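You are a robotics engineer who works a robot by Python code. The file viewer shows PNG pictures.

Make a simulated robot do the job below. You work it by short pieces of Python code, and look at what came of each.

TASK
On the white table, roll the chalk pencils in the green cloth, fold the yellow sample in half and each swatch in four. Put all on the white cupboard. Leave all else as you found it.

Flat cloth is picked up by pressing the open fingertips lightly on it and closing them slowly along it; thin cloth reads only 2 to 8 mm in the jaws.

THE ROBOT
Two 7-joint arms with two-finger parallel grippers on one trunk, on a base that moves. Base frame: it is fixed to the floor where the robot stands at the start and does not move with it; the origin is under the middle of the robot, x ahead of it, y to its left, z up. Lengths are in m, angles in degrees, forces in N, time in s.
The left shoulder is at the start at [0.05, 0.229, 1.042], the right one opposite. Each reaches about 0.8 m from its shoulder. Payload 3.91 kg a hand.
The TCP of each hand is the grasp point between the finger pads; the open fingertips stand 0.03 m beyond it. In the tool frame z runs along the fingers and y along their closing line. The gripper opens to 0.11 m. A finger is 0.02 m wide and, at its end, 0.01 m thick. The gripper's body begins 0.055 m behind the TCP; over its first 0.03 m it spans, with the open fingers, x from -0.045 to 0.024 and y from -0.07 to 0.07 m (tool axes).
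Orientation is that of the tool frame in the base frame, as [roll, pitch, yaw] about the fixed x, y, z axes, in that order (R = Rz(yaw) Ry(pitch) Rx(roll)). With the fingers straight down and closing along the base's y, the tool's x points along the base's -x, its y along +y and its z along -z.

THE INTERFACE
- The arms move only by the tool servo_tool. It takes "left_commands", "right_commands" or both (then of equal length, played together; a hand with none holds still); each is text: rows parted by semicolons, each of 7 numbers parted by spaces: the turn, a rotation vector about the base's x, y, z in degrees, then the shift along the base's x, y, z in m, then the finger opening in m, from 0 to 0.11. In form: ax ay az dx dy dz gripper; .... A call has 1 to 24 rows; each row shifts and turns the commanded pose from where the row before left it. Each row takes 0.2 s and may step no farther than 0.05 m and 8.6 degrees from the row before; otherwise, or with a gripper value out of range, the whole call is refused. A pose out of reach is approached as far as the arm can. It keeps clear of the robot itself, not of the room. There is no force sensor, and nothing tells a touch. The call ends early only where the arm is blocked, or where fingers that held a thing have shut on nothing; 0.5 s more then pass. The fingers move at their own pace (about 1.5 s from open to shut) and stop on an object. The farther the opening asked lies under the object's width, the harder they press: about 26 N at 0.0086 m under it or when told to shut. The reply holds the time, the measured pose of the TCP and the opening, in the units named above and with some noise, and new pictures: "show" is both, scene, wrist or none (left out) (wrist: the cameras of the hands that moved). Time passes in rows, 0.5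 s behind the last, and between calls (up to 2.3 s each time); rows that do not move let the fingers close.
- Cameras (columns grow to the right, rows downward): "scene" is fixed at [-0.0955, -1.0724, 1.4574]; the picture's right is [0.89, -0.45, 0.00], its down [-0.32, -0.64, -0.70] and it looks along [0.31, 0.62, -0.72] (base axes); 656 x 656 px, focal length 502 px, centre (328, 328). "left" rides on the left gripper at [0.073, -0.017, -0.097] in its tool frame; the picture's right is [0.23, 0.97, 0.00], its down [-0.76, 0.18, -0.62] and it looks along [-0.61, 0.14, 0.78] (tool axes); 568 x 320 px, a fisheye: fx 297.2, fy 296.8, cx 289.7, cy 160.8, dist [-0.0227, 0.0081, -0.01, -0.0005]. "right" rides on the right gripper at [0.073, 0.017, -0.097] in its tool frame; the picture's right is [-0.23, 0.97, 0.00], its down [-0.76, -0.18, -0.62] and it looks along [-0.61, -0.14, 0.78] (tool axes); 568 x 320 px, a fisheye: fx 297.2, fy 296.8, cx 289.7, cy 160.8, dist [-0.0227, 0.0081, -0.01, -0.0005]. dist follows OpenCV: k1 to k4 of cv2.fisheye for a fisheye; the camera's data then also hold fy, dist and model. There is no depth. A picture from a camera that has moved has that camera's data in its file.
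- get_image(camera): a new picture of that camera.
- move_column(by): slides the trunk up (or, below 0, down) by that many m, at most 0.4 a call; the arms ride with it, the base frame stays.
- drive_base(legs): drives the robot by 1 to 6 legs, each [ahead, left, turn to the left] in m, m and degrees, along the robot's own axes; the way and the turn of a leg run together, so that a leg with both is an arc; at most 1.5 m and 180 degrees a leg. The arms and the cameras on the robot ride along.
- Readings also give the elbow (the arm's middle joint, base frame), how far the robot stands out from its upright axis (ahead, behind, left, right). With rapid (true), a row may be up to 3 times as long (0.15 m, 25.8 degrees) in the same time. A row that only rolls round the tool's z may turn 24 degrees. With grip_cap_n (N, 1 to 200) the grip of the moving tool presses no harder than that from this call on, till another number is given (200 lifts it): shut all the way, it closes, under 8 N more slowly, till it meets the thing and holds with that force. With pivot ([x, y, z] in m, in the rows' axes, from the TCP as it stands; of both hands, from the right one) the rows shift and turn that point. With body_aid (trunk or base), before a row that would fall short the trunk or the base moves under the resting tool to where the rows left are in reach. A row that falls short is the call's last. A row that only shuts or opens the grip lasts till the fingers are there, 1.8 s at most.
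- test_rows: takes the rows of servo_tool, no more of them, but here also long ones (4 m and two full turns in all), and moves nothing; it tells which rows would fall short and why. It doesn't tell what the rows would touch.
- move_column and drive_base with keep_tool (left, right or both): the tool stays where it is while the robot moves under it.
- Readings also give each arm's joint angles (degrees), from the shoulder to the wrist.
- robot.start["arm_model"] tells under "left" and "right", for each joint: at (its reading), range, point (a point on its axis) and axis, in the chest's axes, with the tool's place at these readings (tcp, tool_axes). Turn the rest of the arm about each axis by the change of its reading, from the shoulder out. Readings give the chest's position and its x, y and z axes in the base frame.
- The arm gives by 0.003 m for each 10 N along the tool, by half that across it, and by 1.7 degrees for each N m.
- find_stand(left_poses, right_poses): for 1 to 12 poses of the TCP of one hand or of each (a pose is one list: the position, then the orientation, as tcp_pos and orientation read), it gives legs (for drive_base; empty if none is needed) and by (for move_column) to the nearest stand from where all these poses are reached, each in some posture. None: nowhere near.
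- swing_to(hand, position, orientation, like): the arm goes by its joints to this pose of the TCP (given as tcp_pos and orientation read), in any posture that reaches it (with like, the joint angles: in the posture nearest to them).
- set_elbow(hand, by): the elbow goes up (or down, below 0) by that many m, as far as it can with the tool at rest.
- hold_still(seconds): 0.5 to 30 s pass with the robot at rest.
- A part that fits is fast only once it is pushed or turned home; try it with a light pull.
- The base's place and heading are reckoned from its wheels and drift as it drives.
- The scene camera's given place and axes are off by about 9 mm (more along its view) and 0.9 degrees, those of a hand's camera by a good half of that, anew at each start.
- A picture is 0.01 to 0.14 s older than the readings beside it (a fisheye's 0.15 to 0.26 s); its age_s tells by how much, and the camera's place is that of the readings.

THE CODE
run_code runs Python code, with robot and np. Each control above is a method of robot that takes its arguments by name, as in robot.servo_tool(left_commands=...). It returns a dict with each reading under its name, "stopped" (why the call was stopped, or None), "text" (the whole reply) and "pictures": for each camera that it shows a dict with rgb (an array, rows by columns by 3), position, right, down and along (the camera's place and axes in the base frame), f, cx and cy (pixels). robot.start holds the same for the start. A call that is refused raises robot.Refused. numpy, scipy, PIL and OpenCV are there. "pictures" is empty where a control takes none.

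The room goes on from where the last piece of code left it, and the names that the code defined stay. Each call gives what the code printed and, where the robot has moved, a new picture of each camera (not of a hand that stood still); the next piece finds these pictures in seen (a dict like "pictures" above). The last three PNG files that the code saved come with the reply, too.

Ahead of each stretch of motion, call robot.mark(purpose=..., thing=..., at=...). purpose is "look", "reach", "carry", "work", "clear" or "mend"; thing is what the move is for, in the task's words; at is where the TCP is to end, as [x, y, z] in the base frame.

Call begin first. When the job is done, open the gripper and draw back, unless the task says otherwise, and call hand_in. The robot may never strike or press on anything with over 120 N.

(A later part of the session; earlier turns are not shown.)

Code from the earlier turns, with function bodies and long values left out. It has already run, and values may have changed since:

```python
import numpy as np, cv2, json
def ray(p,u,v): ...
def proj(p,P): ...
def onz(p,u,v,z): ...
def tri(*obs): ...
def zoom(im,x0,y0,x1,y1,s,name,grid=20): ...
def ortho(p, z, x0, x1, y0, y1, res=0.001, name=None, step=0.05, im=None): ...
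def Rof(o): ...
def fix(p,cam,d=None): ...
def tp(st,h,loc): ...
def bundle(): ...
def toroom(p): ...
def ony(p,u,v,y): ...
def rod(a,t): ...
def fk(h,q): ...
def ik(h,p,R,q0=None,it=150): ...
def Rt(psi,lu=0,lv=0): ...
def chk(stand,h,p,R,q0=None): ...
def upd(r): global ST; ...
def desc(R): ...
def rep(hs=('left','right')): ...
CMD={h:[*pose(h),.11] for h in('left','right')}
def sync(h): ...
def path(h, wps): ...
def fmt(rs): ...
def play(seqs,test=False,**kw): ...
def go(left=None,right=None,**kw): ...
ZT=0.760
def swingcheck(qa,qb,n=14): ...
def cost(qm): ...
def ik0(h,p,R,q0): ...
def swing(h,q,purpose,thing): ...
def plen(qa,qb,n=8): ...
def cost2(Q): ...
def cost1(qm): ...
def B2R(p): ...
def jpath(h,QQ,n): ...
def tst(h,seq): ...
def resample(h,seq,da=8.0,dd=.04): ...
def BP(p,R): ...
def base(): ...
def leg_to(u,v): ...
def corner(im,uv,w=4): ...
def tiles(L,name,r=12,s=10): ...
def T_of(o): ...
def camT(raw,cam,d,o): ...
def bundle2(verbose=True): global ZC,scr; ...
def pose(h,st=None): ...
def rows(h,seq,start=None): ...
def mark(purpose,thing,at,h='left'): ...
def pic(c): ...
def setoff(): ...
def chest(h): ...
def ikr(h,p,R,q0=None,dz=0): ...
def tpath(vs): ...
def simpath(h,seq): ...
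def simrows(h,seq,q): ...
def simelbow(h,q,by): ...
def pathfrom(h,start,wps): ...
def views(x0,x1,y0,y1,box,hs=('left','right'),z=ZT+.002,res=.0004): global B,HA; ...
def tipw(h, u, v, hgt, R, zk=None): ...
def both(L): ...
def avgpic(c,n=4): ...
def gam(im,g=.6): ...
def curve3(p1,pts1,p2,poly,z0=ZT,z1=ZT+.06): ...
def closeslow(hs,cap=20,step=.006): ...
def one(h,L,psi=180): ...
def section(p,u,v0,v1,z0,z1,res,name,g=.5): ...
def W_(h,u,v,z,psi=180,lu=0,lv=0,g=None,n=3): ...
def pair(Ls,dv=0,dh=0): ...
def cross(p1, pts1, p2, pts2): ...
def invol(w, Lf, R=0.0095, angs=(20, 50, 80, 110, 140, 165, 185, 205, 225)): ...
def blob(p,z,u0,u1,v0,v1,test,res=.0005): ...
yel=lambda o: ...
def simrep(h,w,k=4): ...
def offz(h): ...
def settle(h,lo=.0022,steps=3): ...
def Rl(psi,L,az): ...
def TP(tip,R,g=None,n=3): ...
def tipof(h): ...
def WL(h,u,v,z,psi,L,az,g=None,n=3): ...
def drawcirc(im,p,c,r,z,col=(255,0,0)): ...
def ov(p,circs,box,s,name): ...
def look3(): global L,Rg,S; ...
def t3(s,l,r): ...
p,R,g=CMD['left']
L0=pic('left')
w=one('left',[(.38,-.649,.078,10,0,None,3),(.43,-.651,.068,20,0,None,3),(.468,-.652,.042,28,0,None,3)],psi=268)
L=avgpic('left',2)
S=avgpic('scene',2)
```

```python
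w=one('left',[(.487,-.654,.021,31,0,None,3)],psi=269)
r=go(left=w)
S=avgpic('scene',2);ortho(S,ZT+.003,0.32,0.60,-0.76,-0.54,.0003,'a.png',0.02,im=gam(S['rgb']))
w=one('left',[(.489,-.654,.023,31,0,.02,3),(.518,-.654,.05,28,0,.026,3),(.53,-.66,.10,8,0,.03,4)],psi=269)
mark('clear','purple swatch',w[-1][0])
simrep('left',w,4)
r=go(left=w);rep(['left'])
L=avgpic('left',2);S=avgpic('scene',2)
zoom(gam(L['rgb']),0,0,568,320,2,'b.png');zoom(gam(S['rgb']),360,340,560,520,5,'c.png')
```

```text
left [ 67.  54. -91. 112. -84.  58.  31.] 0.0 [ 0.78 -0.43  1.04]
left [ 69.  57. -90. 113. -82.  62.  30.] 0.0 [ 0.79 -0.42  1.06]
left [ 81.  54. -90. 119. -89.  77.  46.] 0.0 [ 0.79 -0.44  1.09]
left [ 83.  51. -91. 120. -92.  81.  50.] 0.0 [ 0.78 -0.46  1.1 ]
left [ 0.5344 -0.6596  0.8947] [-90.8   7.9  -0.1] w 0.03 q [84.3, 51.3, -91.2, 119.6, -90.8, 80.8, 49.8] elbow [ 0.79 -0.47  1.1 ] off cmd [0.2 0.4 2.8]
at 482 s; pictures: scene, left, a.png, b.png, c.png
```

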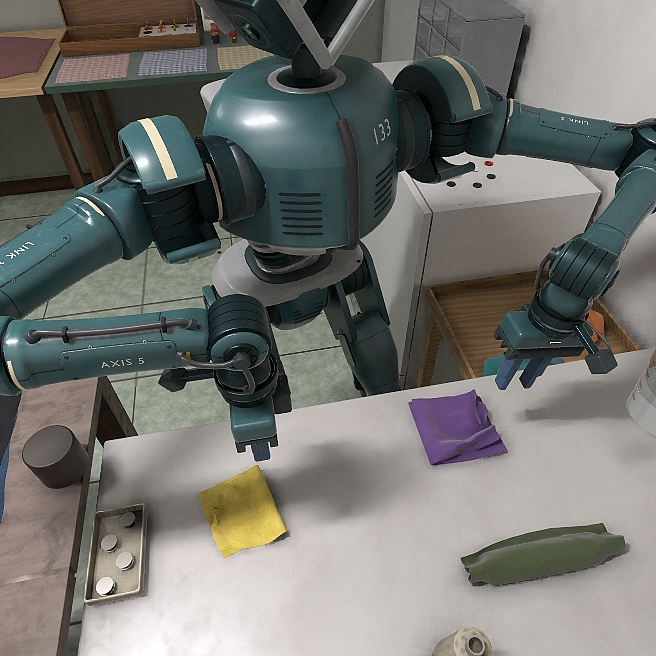

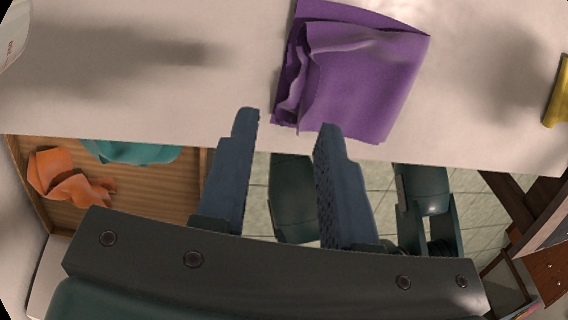

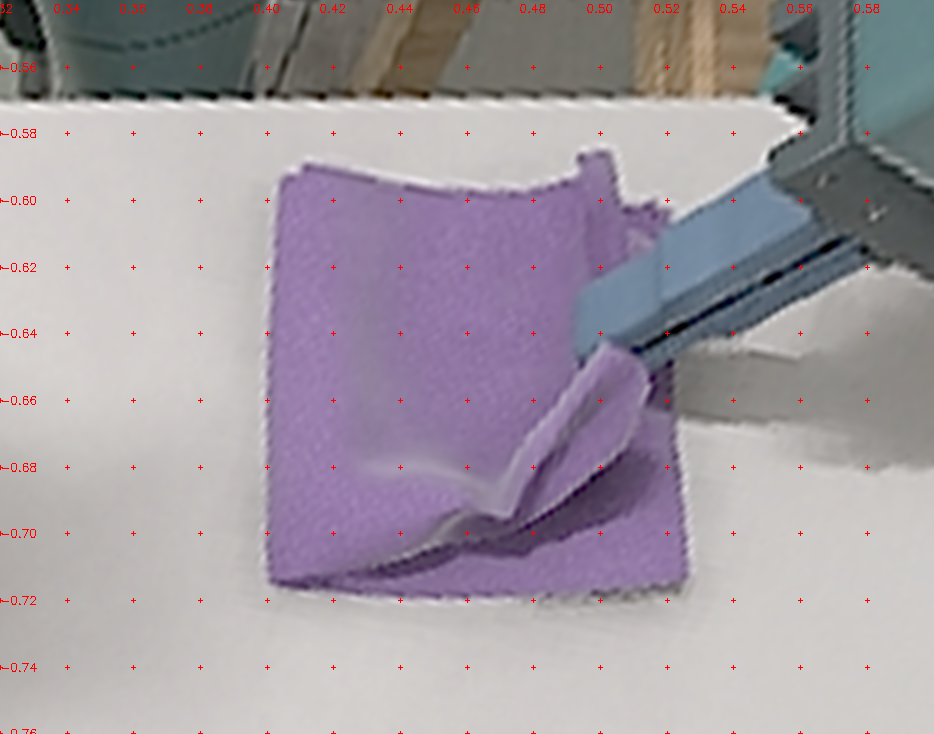

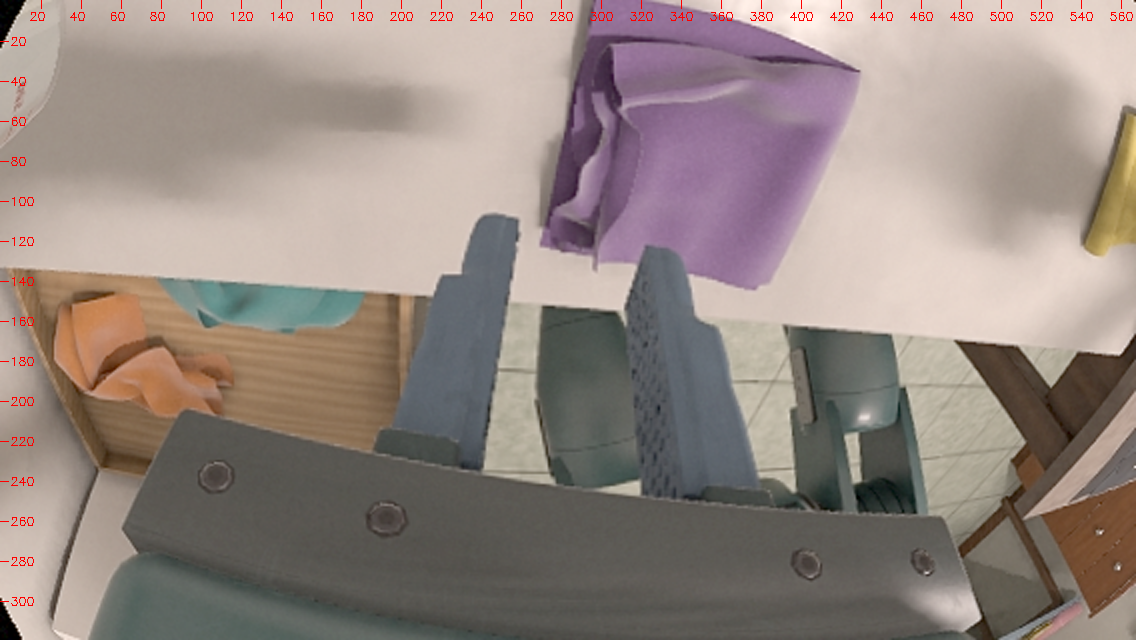

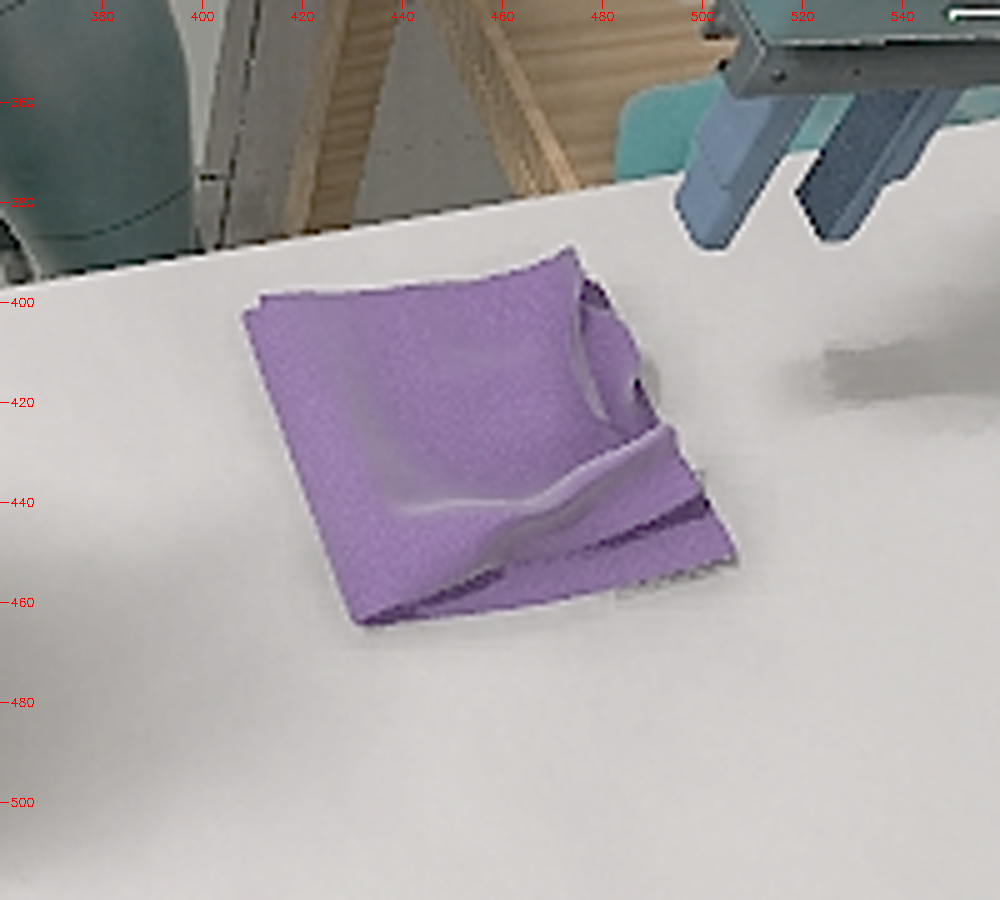

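```python
L=avgpic('left',4);S=avgpic('scene',4)
zoom(gam(L['rgb']),260,0,440,160,6,'a.png',10)
ortho(L,ZT+.01,0.38,0.55,-0.74,-0.57,.0002,'b.png',0.01,im=gam(L['rgb']))
print('top open corner',tri((S,474,389.5),(L,297,134)))
print('top tube corner',tri((S,500,438),(L,306,22)))
print('top ridge end',tri((S,493,425),(L,310,52)))
print('bottom open corner',onz(L,270,122,ZT+.002))
print('bottom tube corner',onz(S,506,451,ZT+.006))
print('D top',tri((S,412,399),(L,376,144)))
```

```text
top open corner (array([ 0.504 , -0.6155,  0.7987]), [0.0011767066069432515, 0.001176706606943114])
top tube corner (array([ 0.5149, -0.7002,  0.7818]), [0.001689938582767093, 0.0016899385827670785])
top ridge end (array([ 0.5093, -0.6814,  0.792 ]), [0.0017697942902202973, 0.0017697942902201174])
bottom open corner [ 0.5199 -0.6001  0.762 ]
bottom tube corner [ 0.5225 -0.7172  0.766 ]
D top (array([ 0.4091, -0.5919,  0.7648]), [0.0006312070937419393, 0.0006312070937418903])
at 482 s; pictures: a.png, b.png
```

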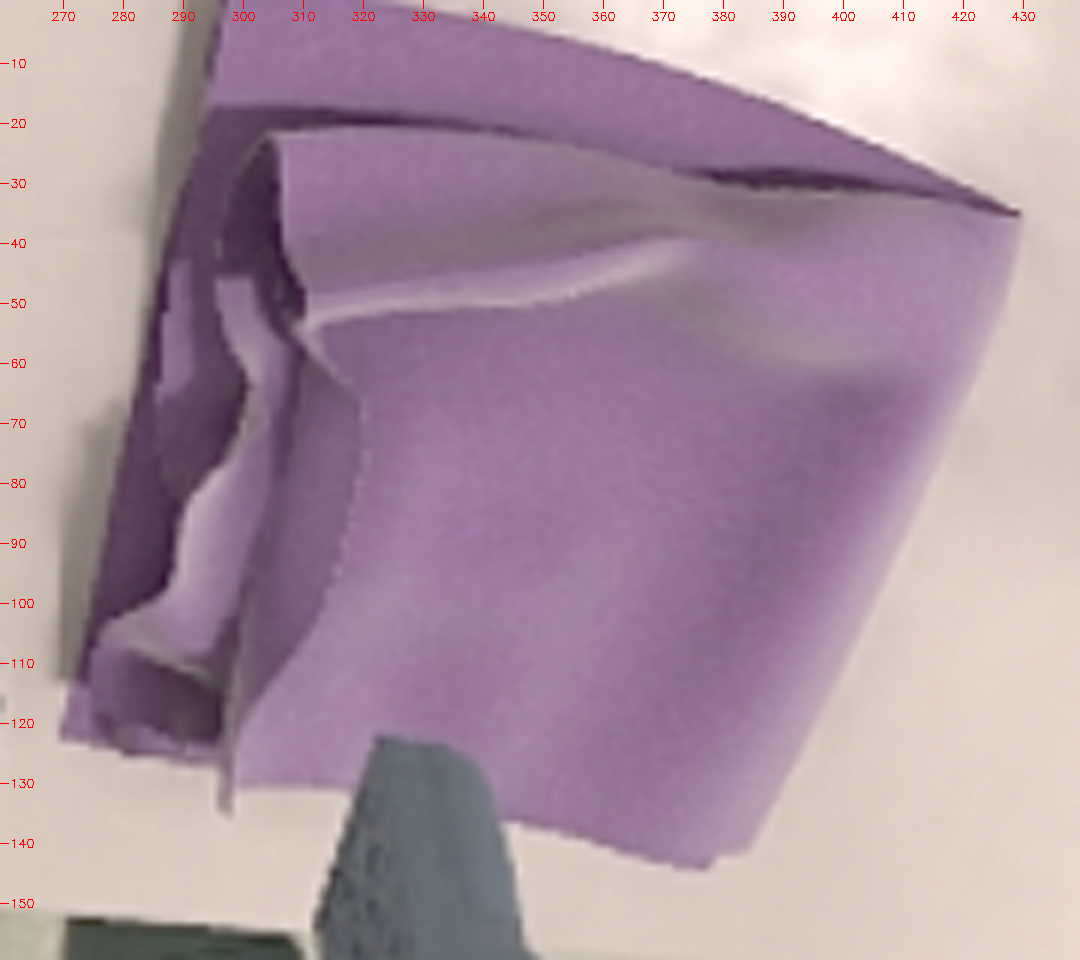

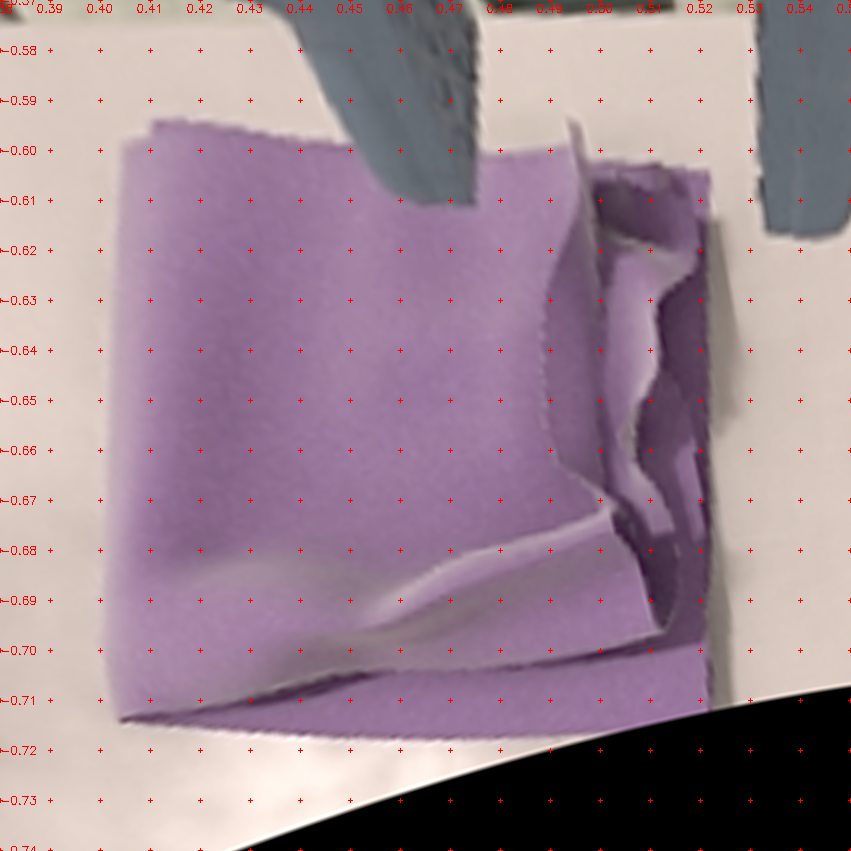

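```python
w=[W_('left',.49,-.645,.07,225,g=.026,n=6),W_('left',.462,-.638,.03,182,n=6),W_('left',.474,-.638,.013,180,n=2),W_('left',.506,-.638,.009,180,n=3),W_('left',.511,-.638,.0002,180,n=2)]
mark('work','purple swatch',w[-1][0])
r=go(left=w);rep(['left'])
L=avgpic('left',2);S=avgpic('scene',2)
zoom(gam(L['rgb']),130,0,470,260,3,'b.png');zoom(gam(S['rgb']),360,340,560,520,5,'c.png')
```

```text
left [ 0.5118 -0.6377  0.7958] [180.   0.   0.] w 0.0262 q [78.9, 43.1, -105.5, 119.7, -109.1, 74.4, -27.0] elbow [ 0.77 -0.5   1.07] off cmd [0.8 0.3 3.4]
at 486 s; pictures: scene, left, b.png, c.png
```

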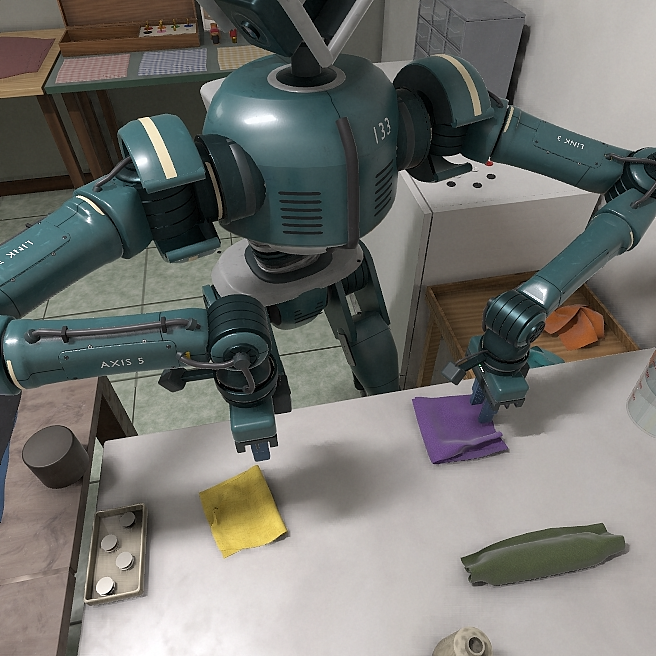

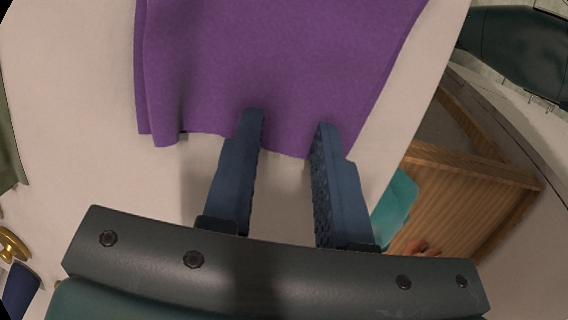

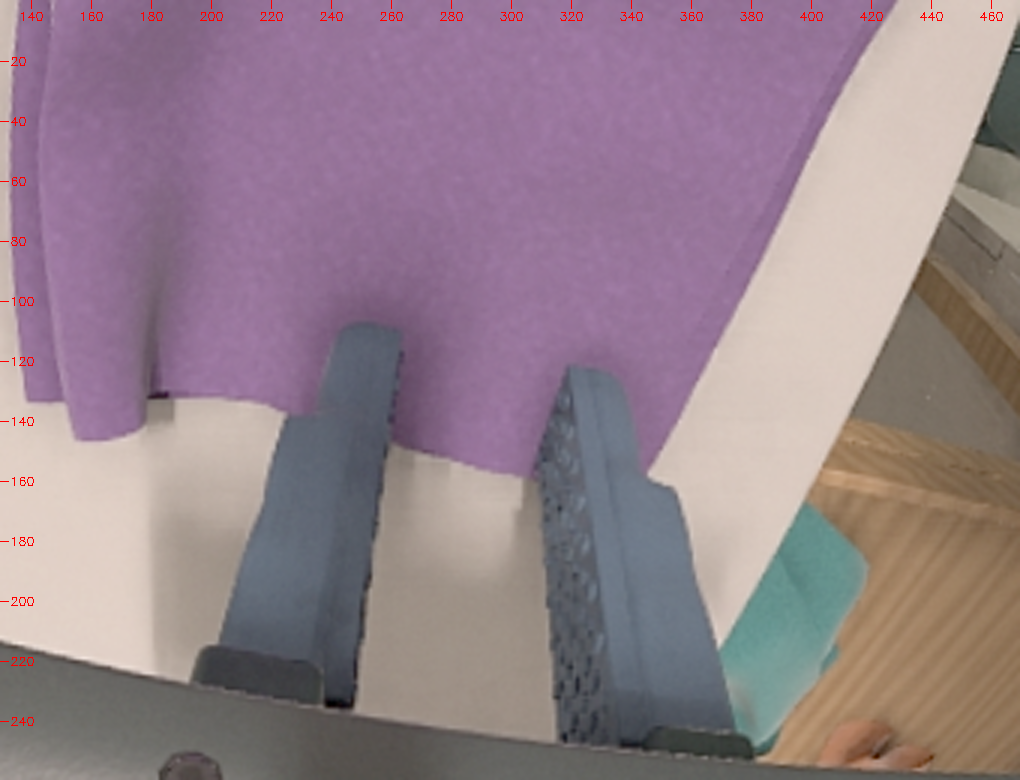

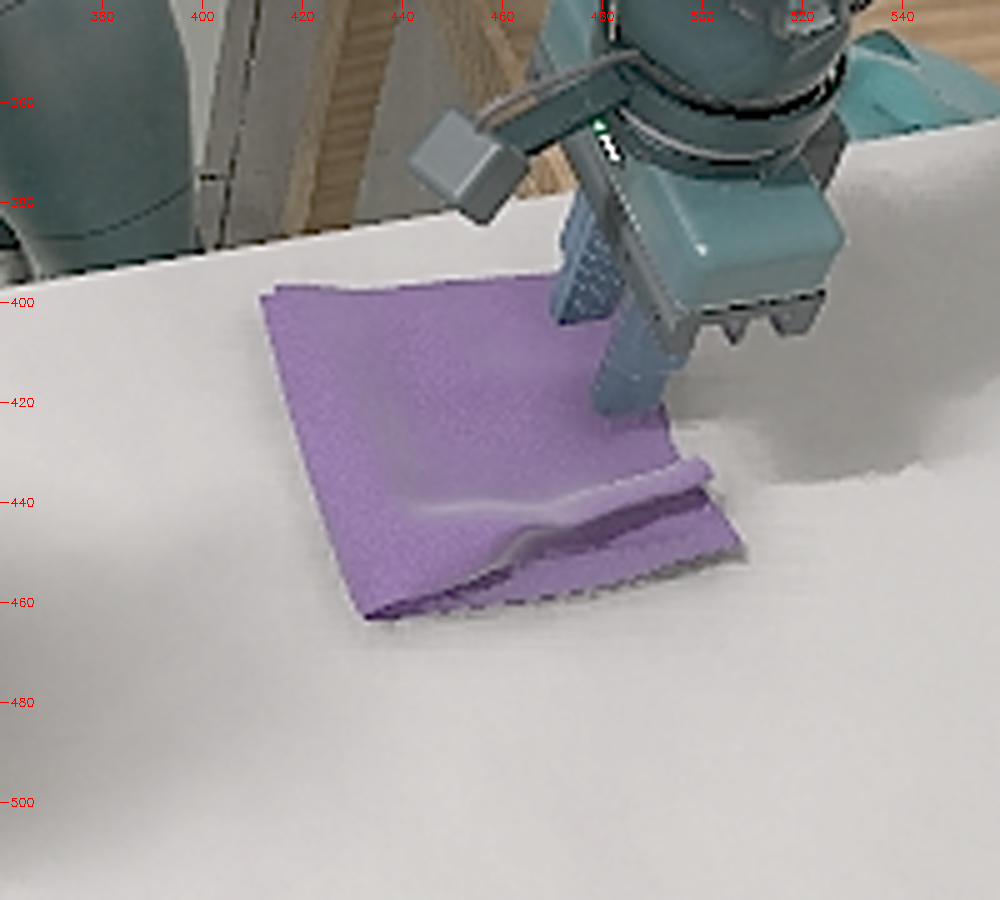

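```python
w=[W_('left',.59,-.68,.0002,180,n=5),W_('left',.672,-.742,.0002,180,n=6)]
mark('carry','purple swatch',w[-1][0])
r=go(left=w);rep(['left'])
w=[W_('left',.670,-.738,.035,180,n=2),W_('left',.665,-.63,.085,184,n=4),W_('left',.68,-.50,.06,190,g=.022,n=4)]
mark('reach','orange swatch',W_('left',.83,-.43,-.14,190)[0])
r=go(left=w);rep(['left'])
S=avgpic('scene',3);TR5=avgpic('left',3)
ortho(S,ZT+.008,0.50,0.76,-0.88,-0.62,.0003,'a.png',0.02,im=gam(S['rgb']))
zoom(gam(TR5['rgb']),100,0,568,260,3,'b.png')
```

```text
left [ 0.6729 -0.7415  0.7966] [180.    0.1   0.2] w 0.0262 q [81.5, 47.1, -102.6, 87.0, -95.1, 70.7, -66.0] elbow [ 0.78 -0.49  1.08] off cmd [0.9 0.5 4.2]
left [ 0.6806 -0.4992  0.8543] [-169.9   -0.2    0.4] w 0.0232 q [85.7, 94.1, -105.3, 137.0, -104.8, 76.3, -52.5] elbow [ 0.81 -0.24  1.12] off cmd [0.6 0.8 2.1]
at 491 s; pictures: scene, left, a.png, b.png
```

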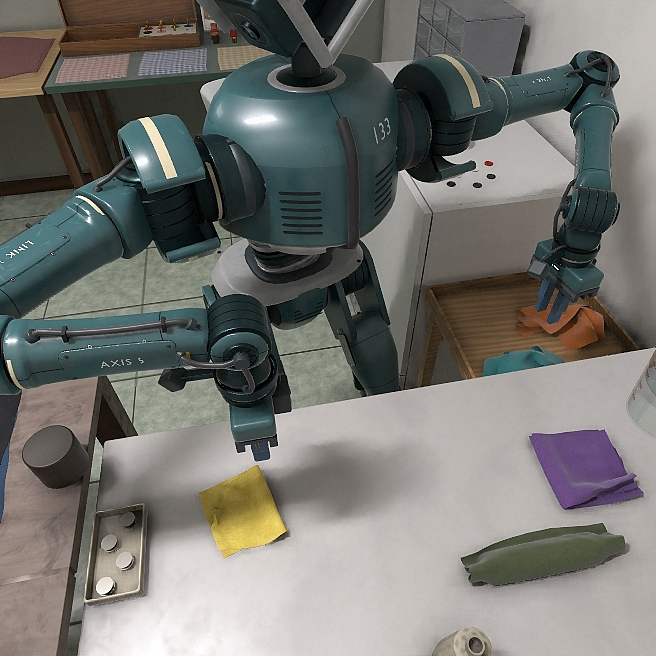

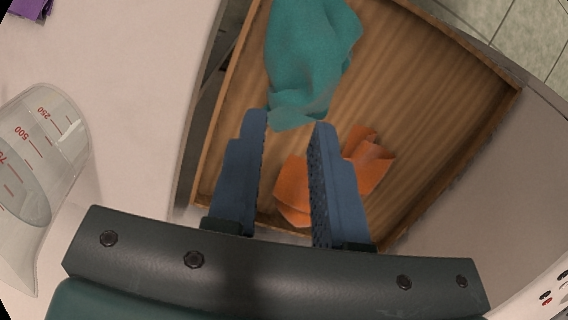

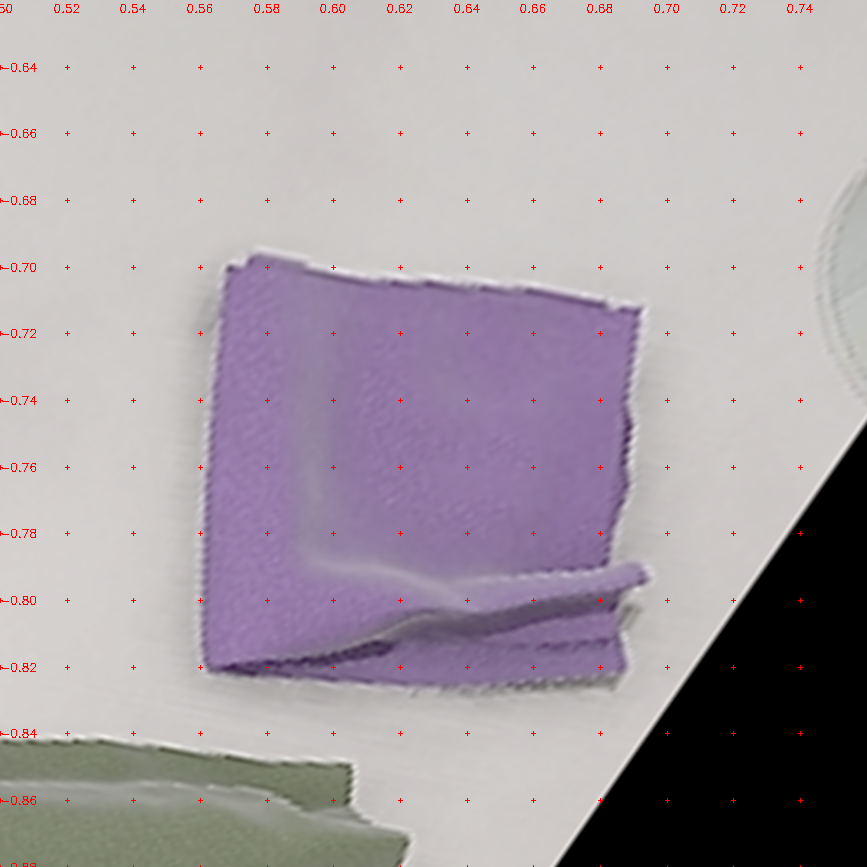

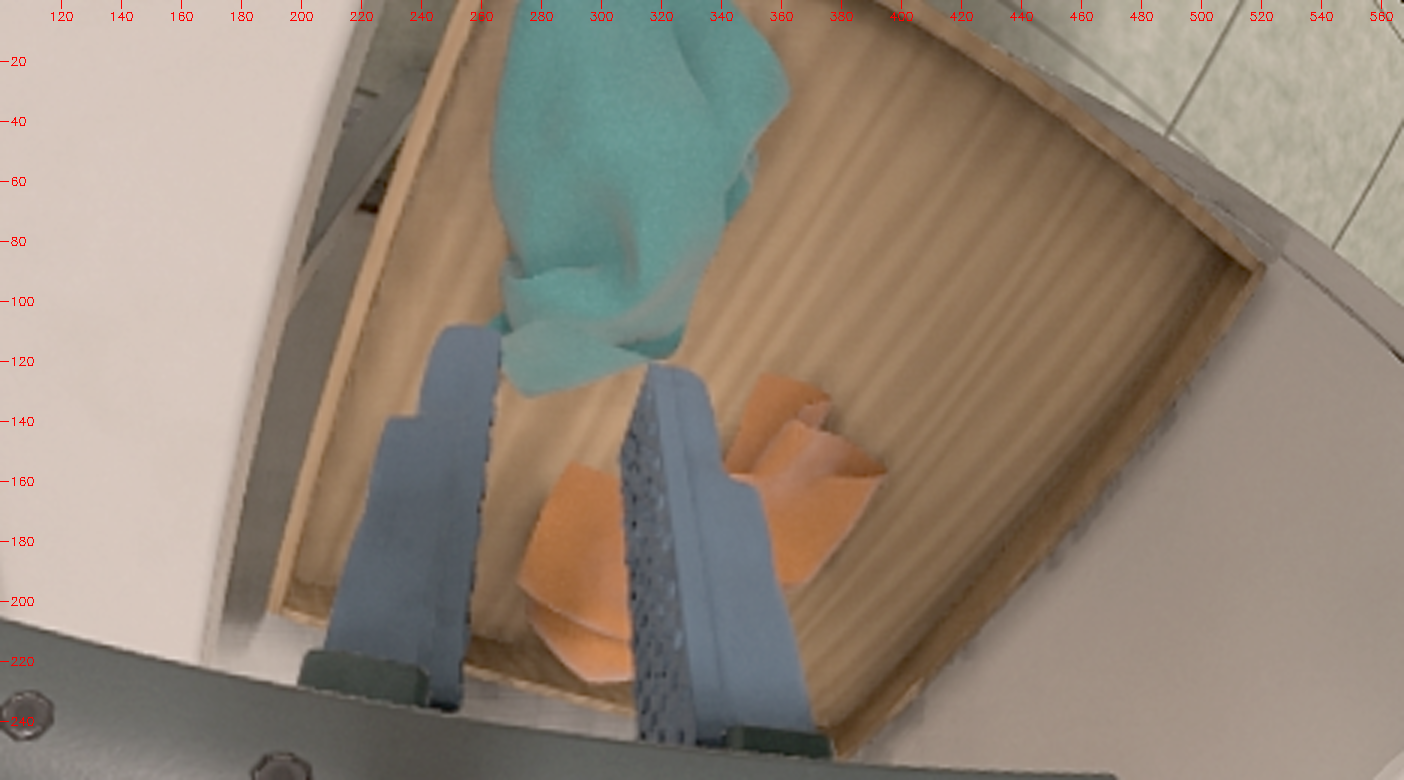

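```python
print(tri((TR5,289,154),(S,569,349)))
w=[W_('left',.76,-.45,0.0,190,n=4),W_('left',.842,-.428,-.095,190,n=5)]
simrep('left',w,3)
go(left=w,test=True)
r=go(left=w);rep(['left'])
TR6=avgpic('left',3)
ortho(TR6,.621,0.78,0.93,-0.49,-0.35,.00016,'a.png',0.01,im=gam(TR6['rgb']))
zoom(gam(TR6['rgb']),100,0,568,260,3,'b.png')
```

```text
(array([ 0.8392, -0.4337,  0.6169]), [0.001967386429463662, 0.001967386429463801])
left [  85.   95. -106.  136. -105.   75.  -55.] 0.0 [ 0.79 -0.22  1.12]
left [  80.  103. -112.  124. -107.   63.  -72.] 0.0 [ 0.78 -0.19  1.13]
left [  76.   96. -121.  106. -103.   48.  -83.] 0.0 [ 0.79 -0.22  1.12]
left [  75.   92. -123.   99.  -99.   42.  -87.] 0.0 [ 0.8  -0.23  1.11]
every row is in reach
left [ 0.8429 -0.4278  0.6999] [-169.9   -0.2    0.3] w 0.0232 q [73.3, 93.2, -121.4, 99.2, -99.0, 42.2, -87.5] elbow [ 0.81 -0.24  1.11] off cmd [0.9 0.2 2.7]
at 493 s; pictures: scene, left, a.png, b.png
```

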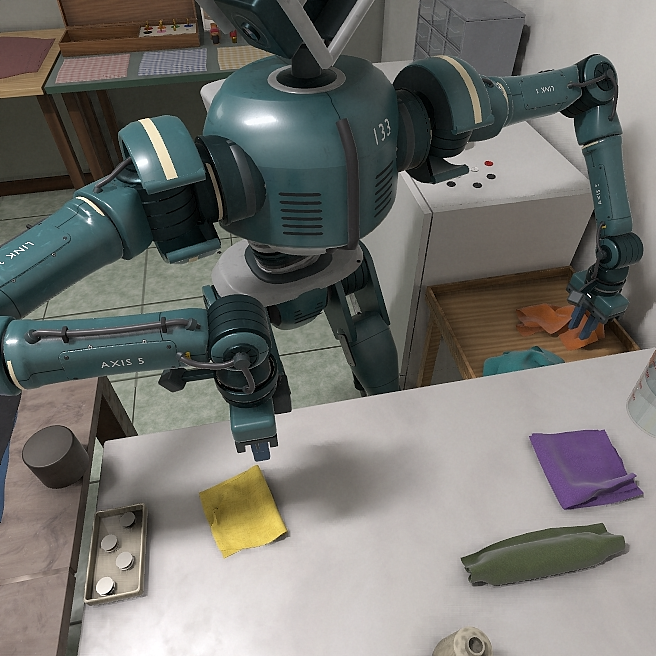

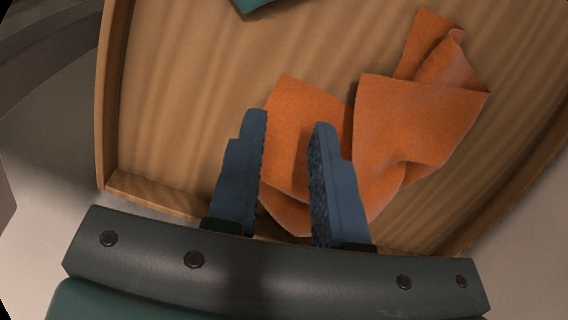

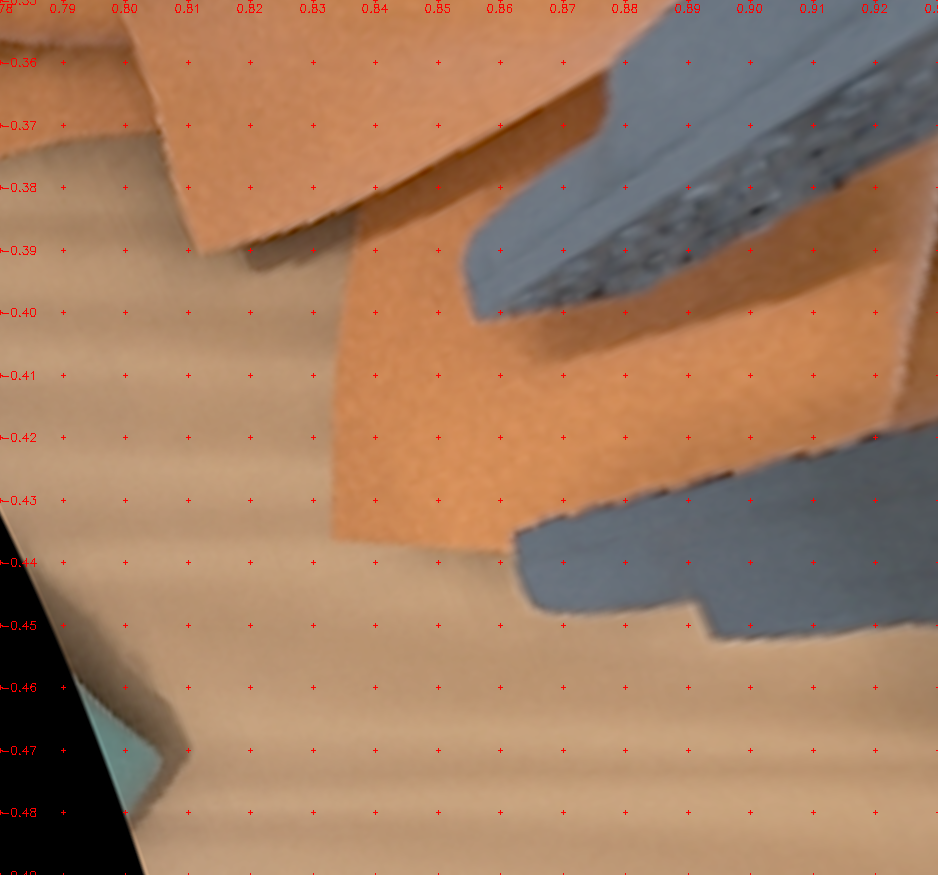

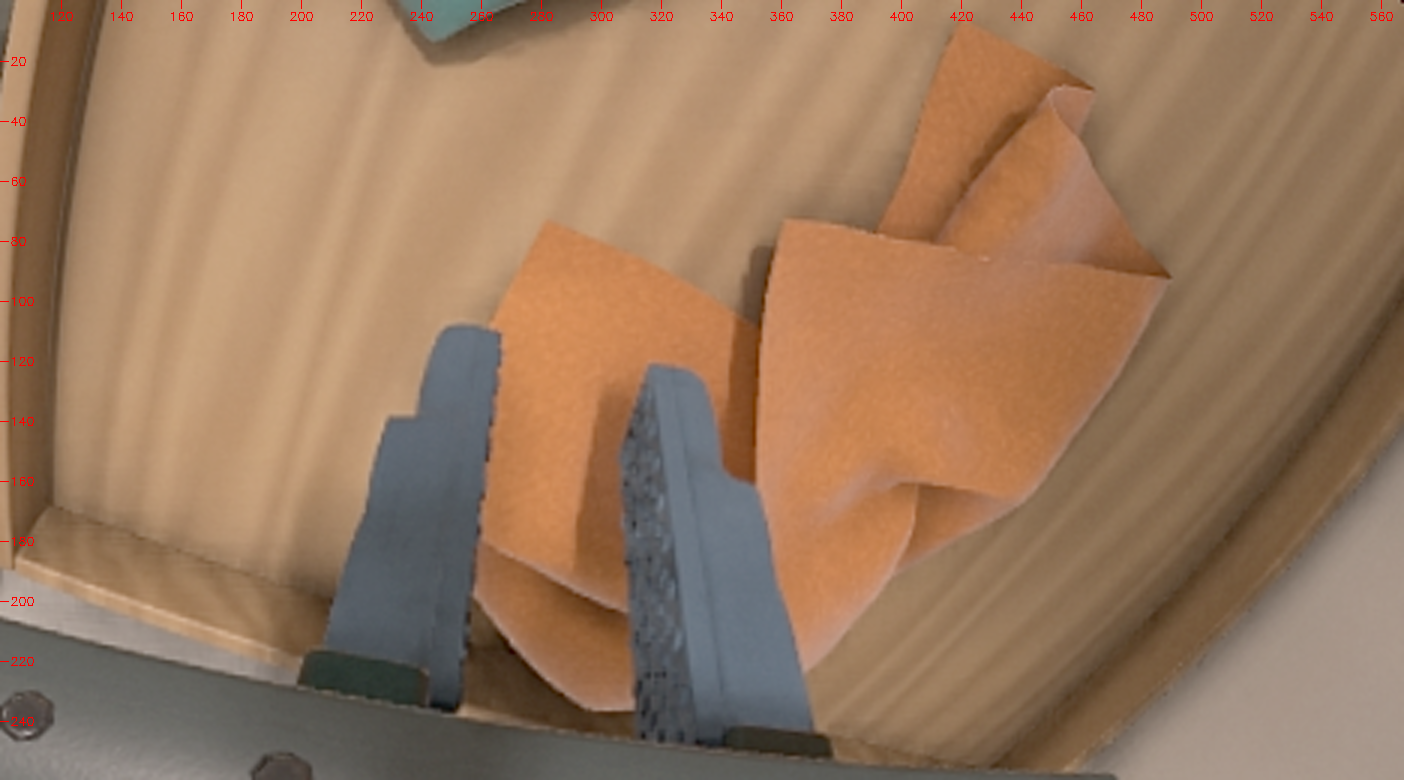

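```python
w=[W_('left',.8405,-.4292,-.132,176,0,-2,None,3),W_('left',.8405,-.4292,-.1425,176,0,-2,None,2)]
mark('reach','orange swatch',w[-1][0])
r=go(left=w);print(settle('left',.004,1));rep(['left'])
L=pic('left');ortho(L,.621,0.79,0.90,-0.47,-0.38,.00014,'a.png',0.01,im=gam(L['rgb']))
```

```text
True
left [ 0.841  -0.43    0.6537] [176.   -0.   -1.8] w 0.0236 q [67.6, 83.9, -124.2, 91.4, -96.4, 35.5, -99.6] elbow [ 0.82 -0.28  1.09] off cmd [0.5 0.3 6.5]
at 495 s; pictures: scene, left, a.png
```

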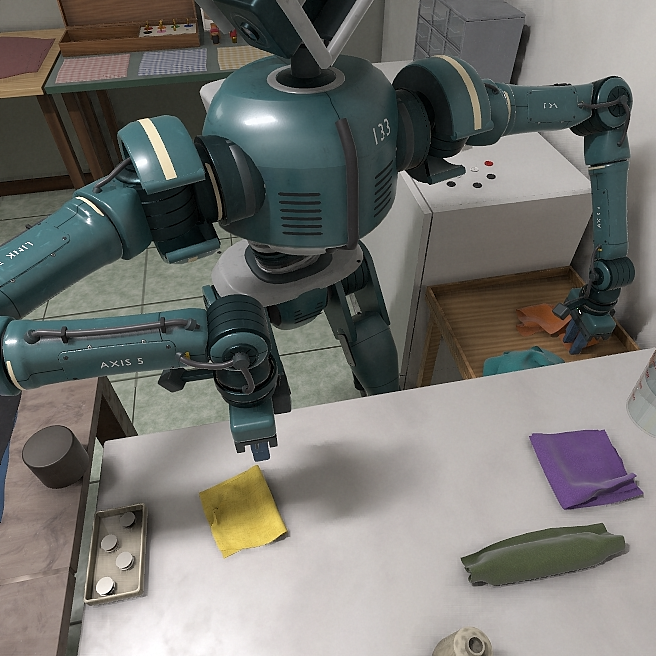

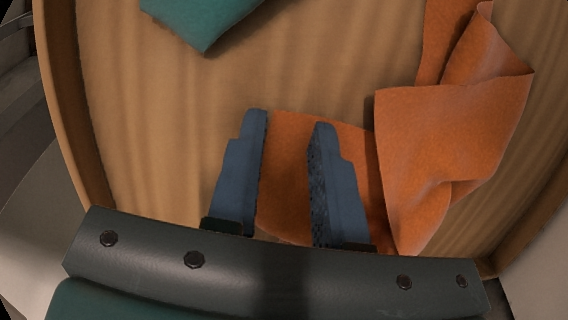

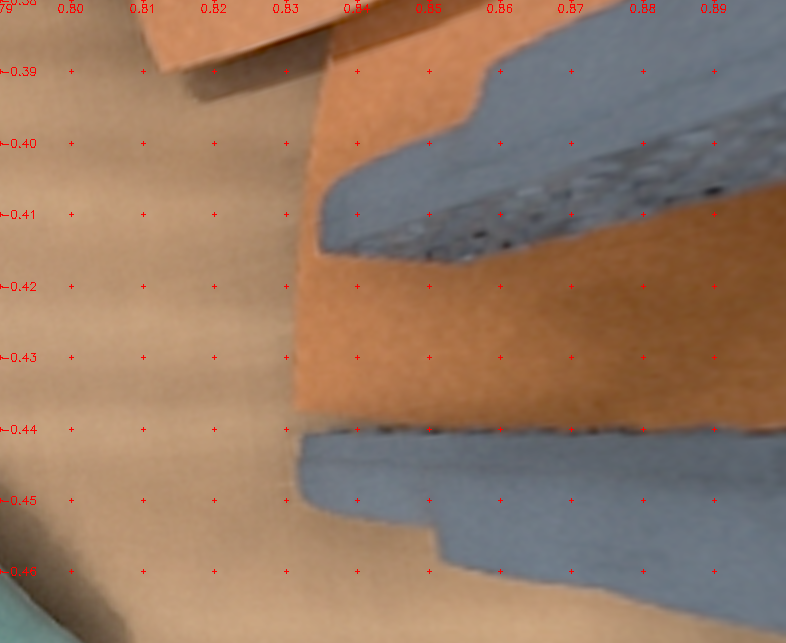

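```python
r=closeslow(['left'],cap=20,step=.004);rep(['left'])
w=[W_('left',.838,-.425,-.09,176,n=2),W_('left',.82,-.41,.05,176,n=4),W_('left',.77,-.43,.22,178,n=5),W_('left',.67,-.52,.335,182,n=5),W_('left',.57,-.64,.345,186,n=5),W_('left',.51,-.71,.345,190,n=4)]
simrep('left',w,2)
go(left=w,test=True)
```

```text
left [ 0.8421 -0.4307  0.6542] [175.9  -0.5  -1.7] w 0.0011 q [67.6, 84.0, -124.1, 91.5, -97.4, 35.5, -98.9] elbow [ 0.82 -0.28  1.09] off cmd [ 1.6 -0.5  7. ]
left [  69.   87. -123.   94.  -98.   37. -100.] 0.0 [ 0.8  -0.26  1.1 ]
left [  75.   99. -117.  105. -100.   49. -102.] 0.0 [ 0.78 -0.2   1.12]
left [  79.  110. -107.  115.  -99.   63. -105.] 0.0 [ 0.76 -0.15  1.13]
left [  82.  116.  -96.  122.  -94.   77. -104.] 0.0 [ 0.74 -0.13  1.14]
left [  85.  117.  -83.  127.  -87.   90. -100.] 0.0 [ 0.73 -0.12  1.14]
left [ 88. 113. -71. 129. -79. 103. -93.] 0.0 [ 0.75 -0.14  1.13]
left [ 91. 102. -60. 128. -70. 114. -77.] 0.0 [ 0.78 -0.19  1.13]
left [107.  85. -67. 125. -62. 115. -58.] 0.0391 [ 0.8  -0.27  1.14]
left [126.  74. -87. 122. -60. 115. -49.] 0.0 [ 0.8  -0.32  1.19]
left [124.  61. -89. 117. -60. 109. -42.] 0.0 [ 0.79 -0.38  1.22]
left [122.  50. -90. 110. -61. 105. -37.] 0.0 [ 0.77 -0.43  1.24]
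left [121.  39. -91. 102. -62. 103. -34.] 0.0 [ 0.74 -0.48  1.25]
left [120.  34. -92.  97. -63. 101. -32.] 0.0 [ 0.72 -0.5   1.26]
left [120.  34. -92.  97. -63. 101. -32.] 0.0 [ 0.72 -0.5   1.26]
every row is in reach
at 497 s; pictures: scene, left
```

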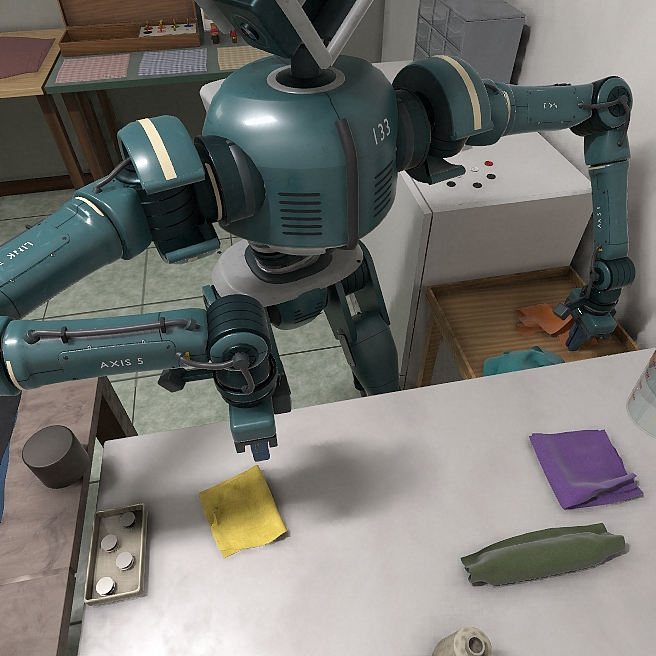

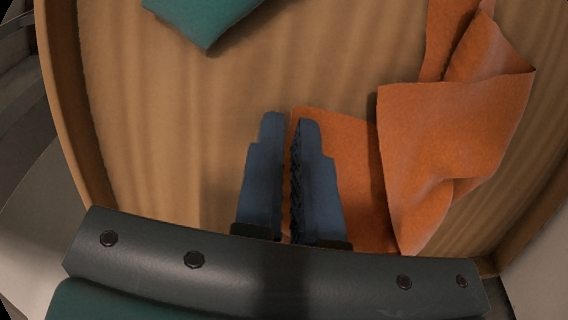

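```python
L=avgpic('left',2);zoom(gam(L['rgb']),220,60,380,200,6,'a.png')
print(robot.get_image(camera='left')['text'][:1500])
```

```text
taken
at 497 s; pictures: a.png
```

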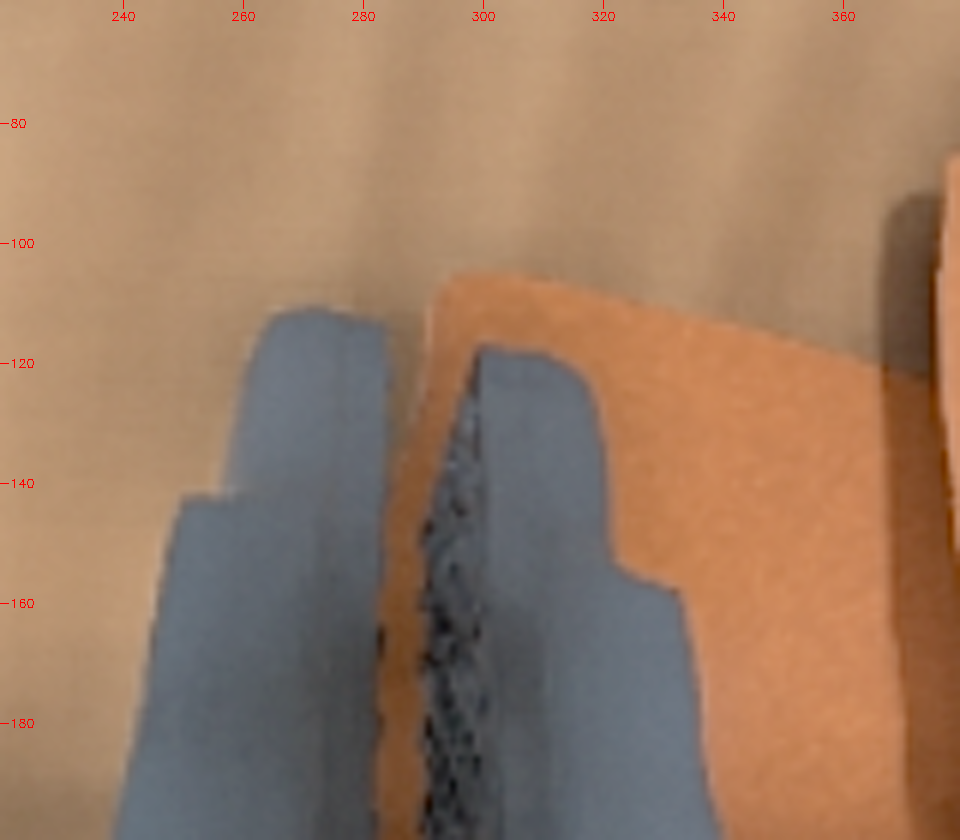

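```python
upd(robot.hold_still(seconds=.5));rep(['left'])
L=avgpic('left',2);zoom(gam(L['rgb']),220,60,380,200,6,'a.png')
```

```text
left [ 0.8419 -0.4307  0.6542] [175.9  -0.3  -1.6] w 0.0008 q [67.6, 84.1, -124.0, 91.6, -97.1, 35.5, -99.3] elbow [ 0.82 -0.28  1.09] off cmd [ 1.4 -0.5  7. ]
at 497 s; pictures: scene, a.png
```

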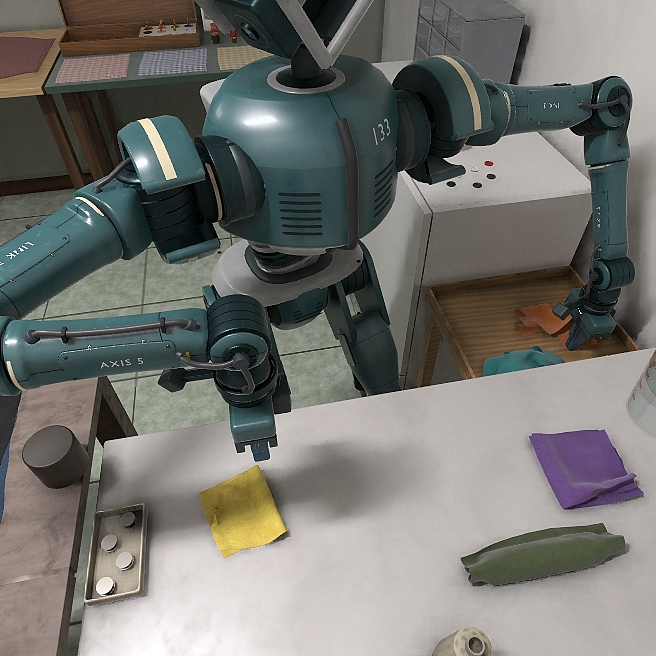

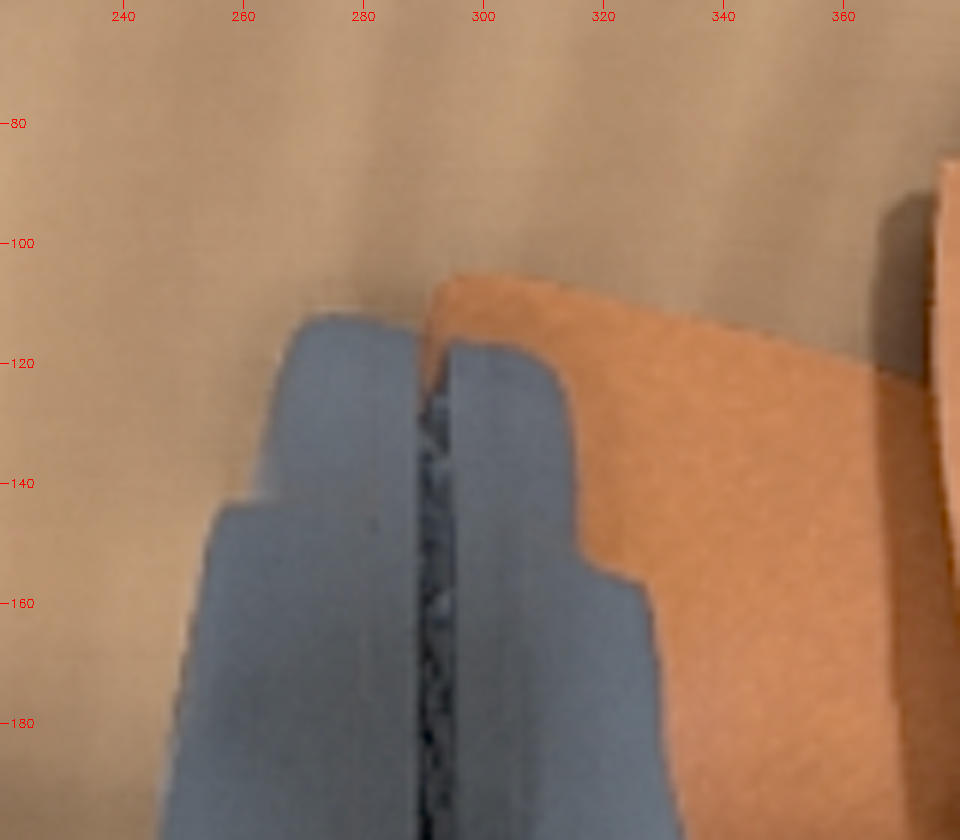

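```python
w1=[W_('left',.838,-.425,-.10,176,n=2),W_('left',.825,-.42,.04,176,n=5),W_('left',.785,-.44,.19,178,n=5)]
mark('carry','orange swatch',W_('left',.51,-.71,.32,190)[0])
r=go(left=w1);rep(['left'])
L=avgpic('left',2);zoom(gam(L['rgb']),180,0,420,200,5,'a.png')
```

```text
left [ 0.7864 -0.4398  0.9842] [178.3  -0.2   0.1] w 0.0008 q [86.3, 112.4, -77.0, 126.4, -83.3, 96.7, -94.6] elbow [ 0.76 -0.15  1.13] off cmd [1.4 0.2 2. ]
at 501 s; pictures: scene, left, a.png
```

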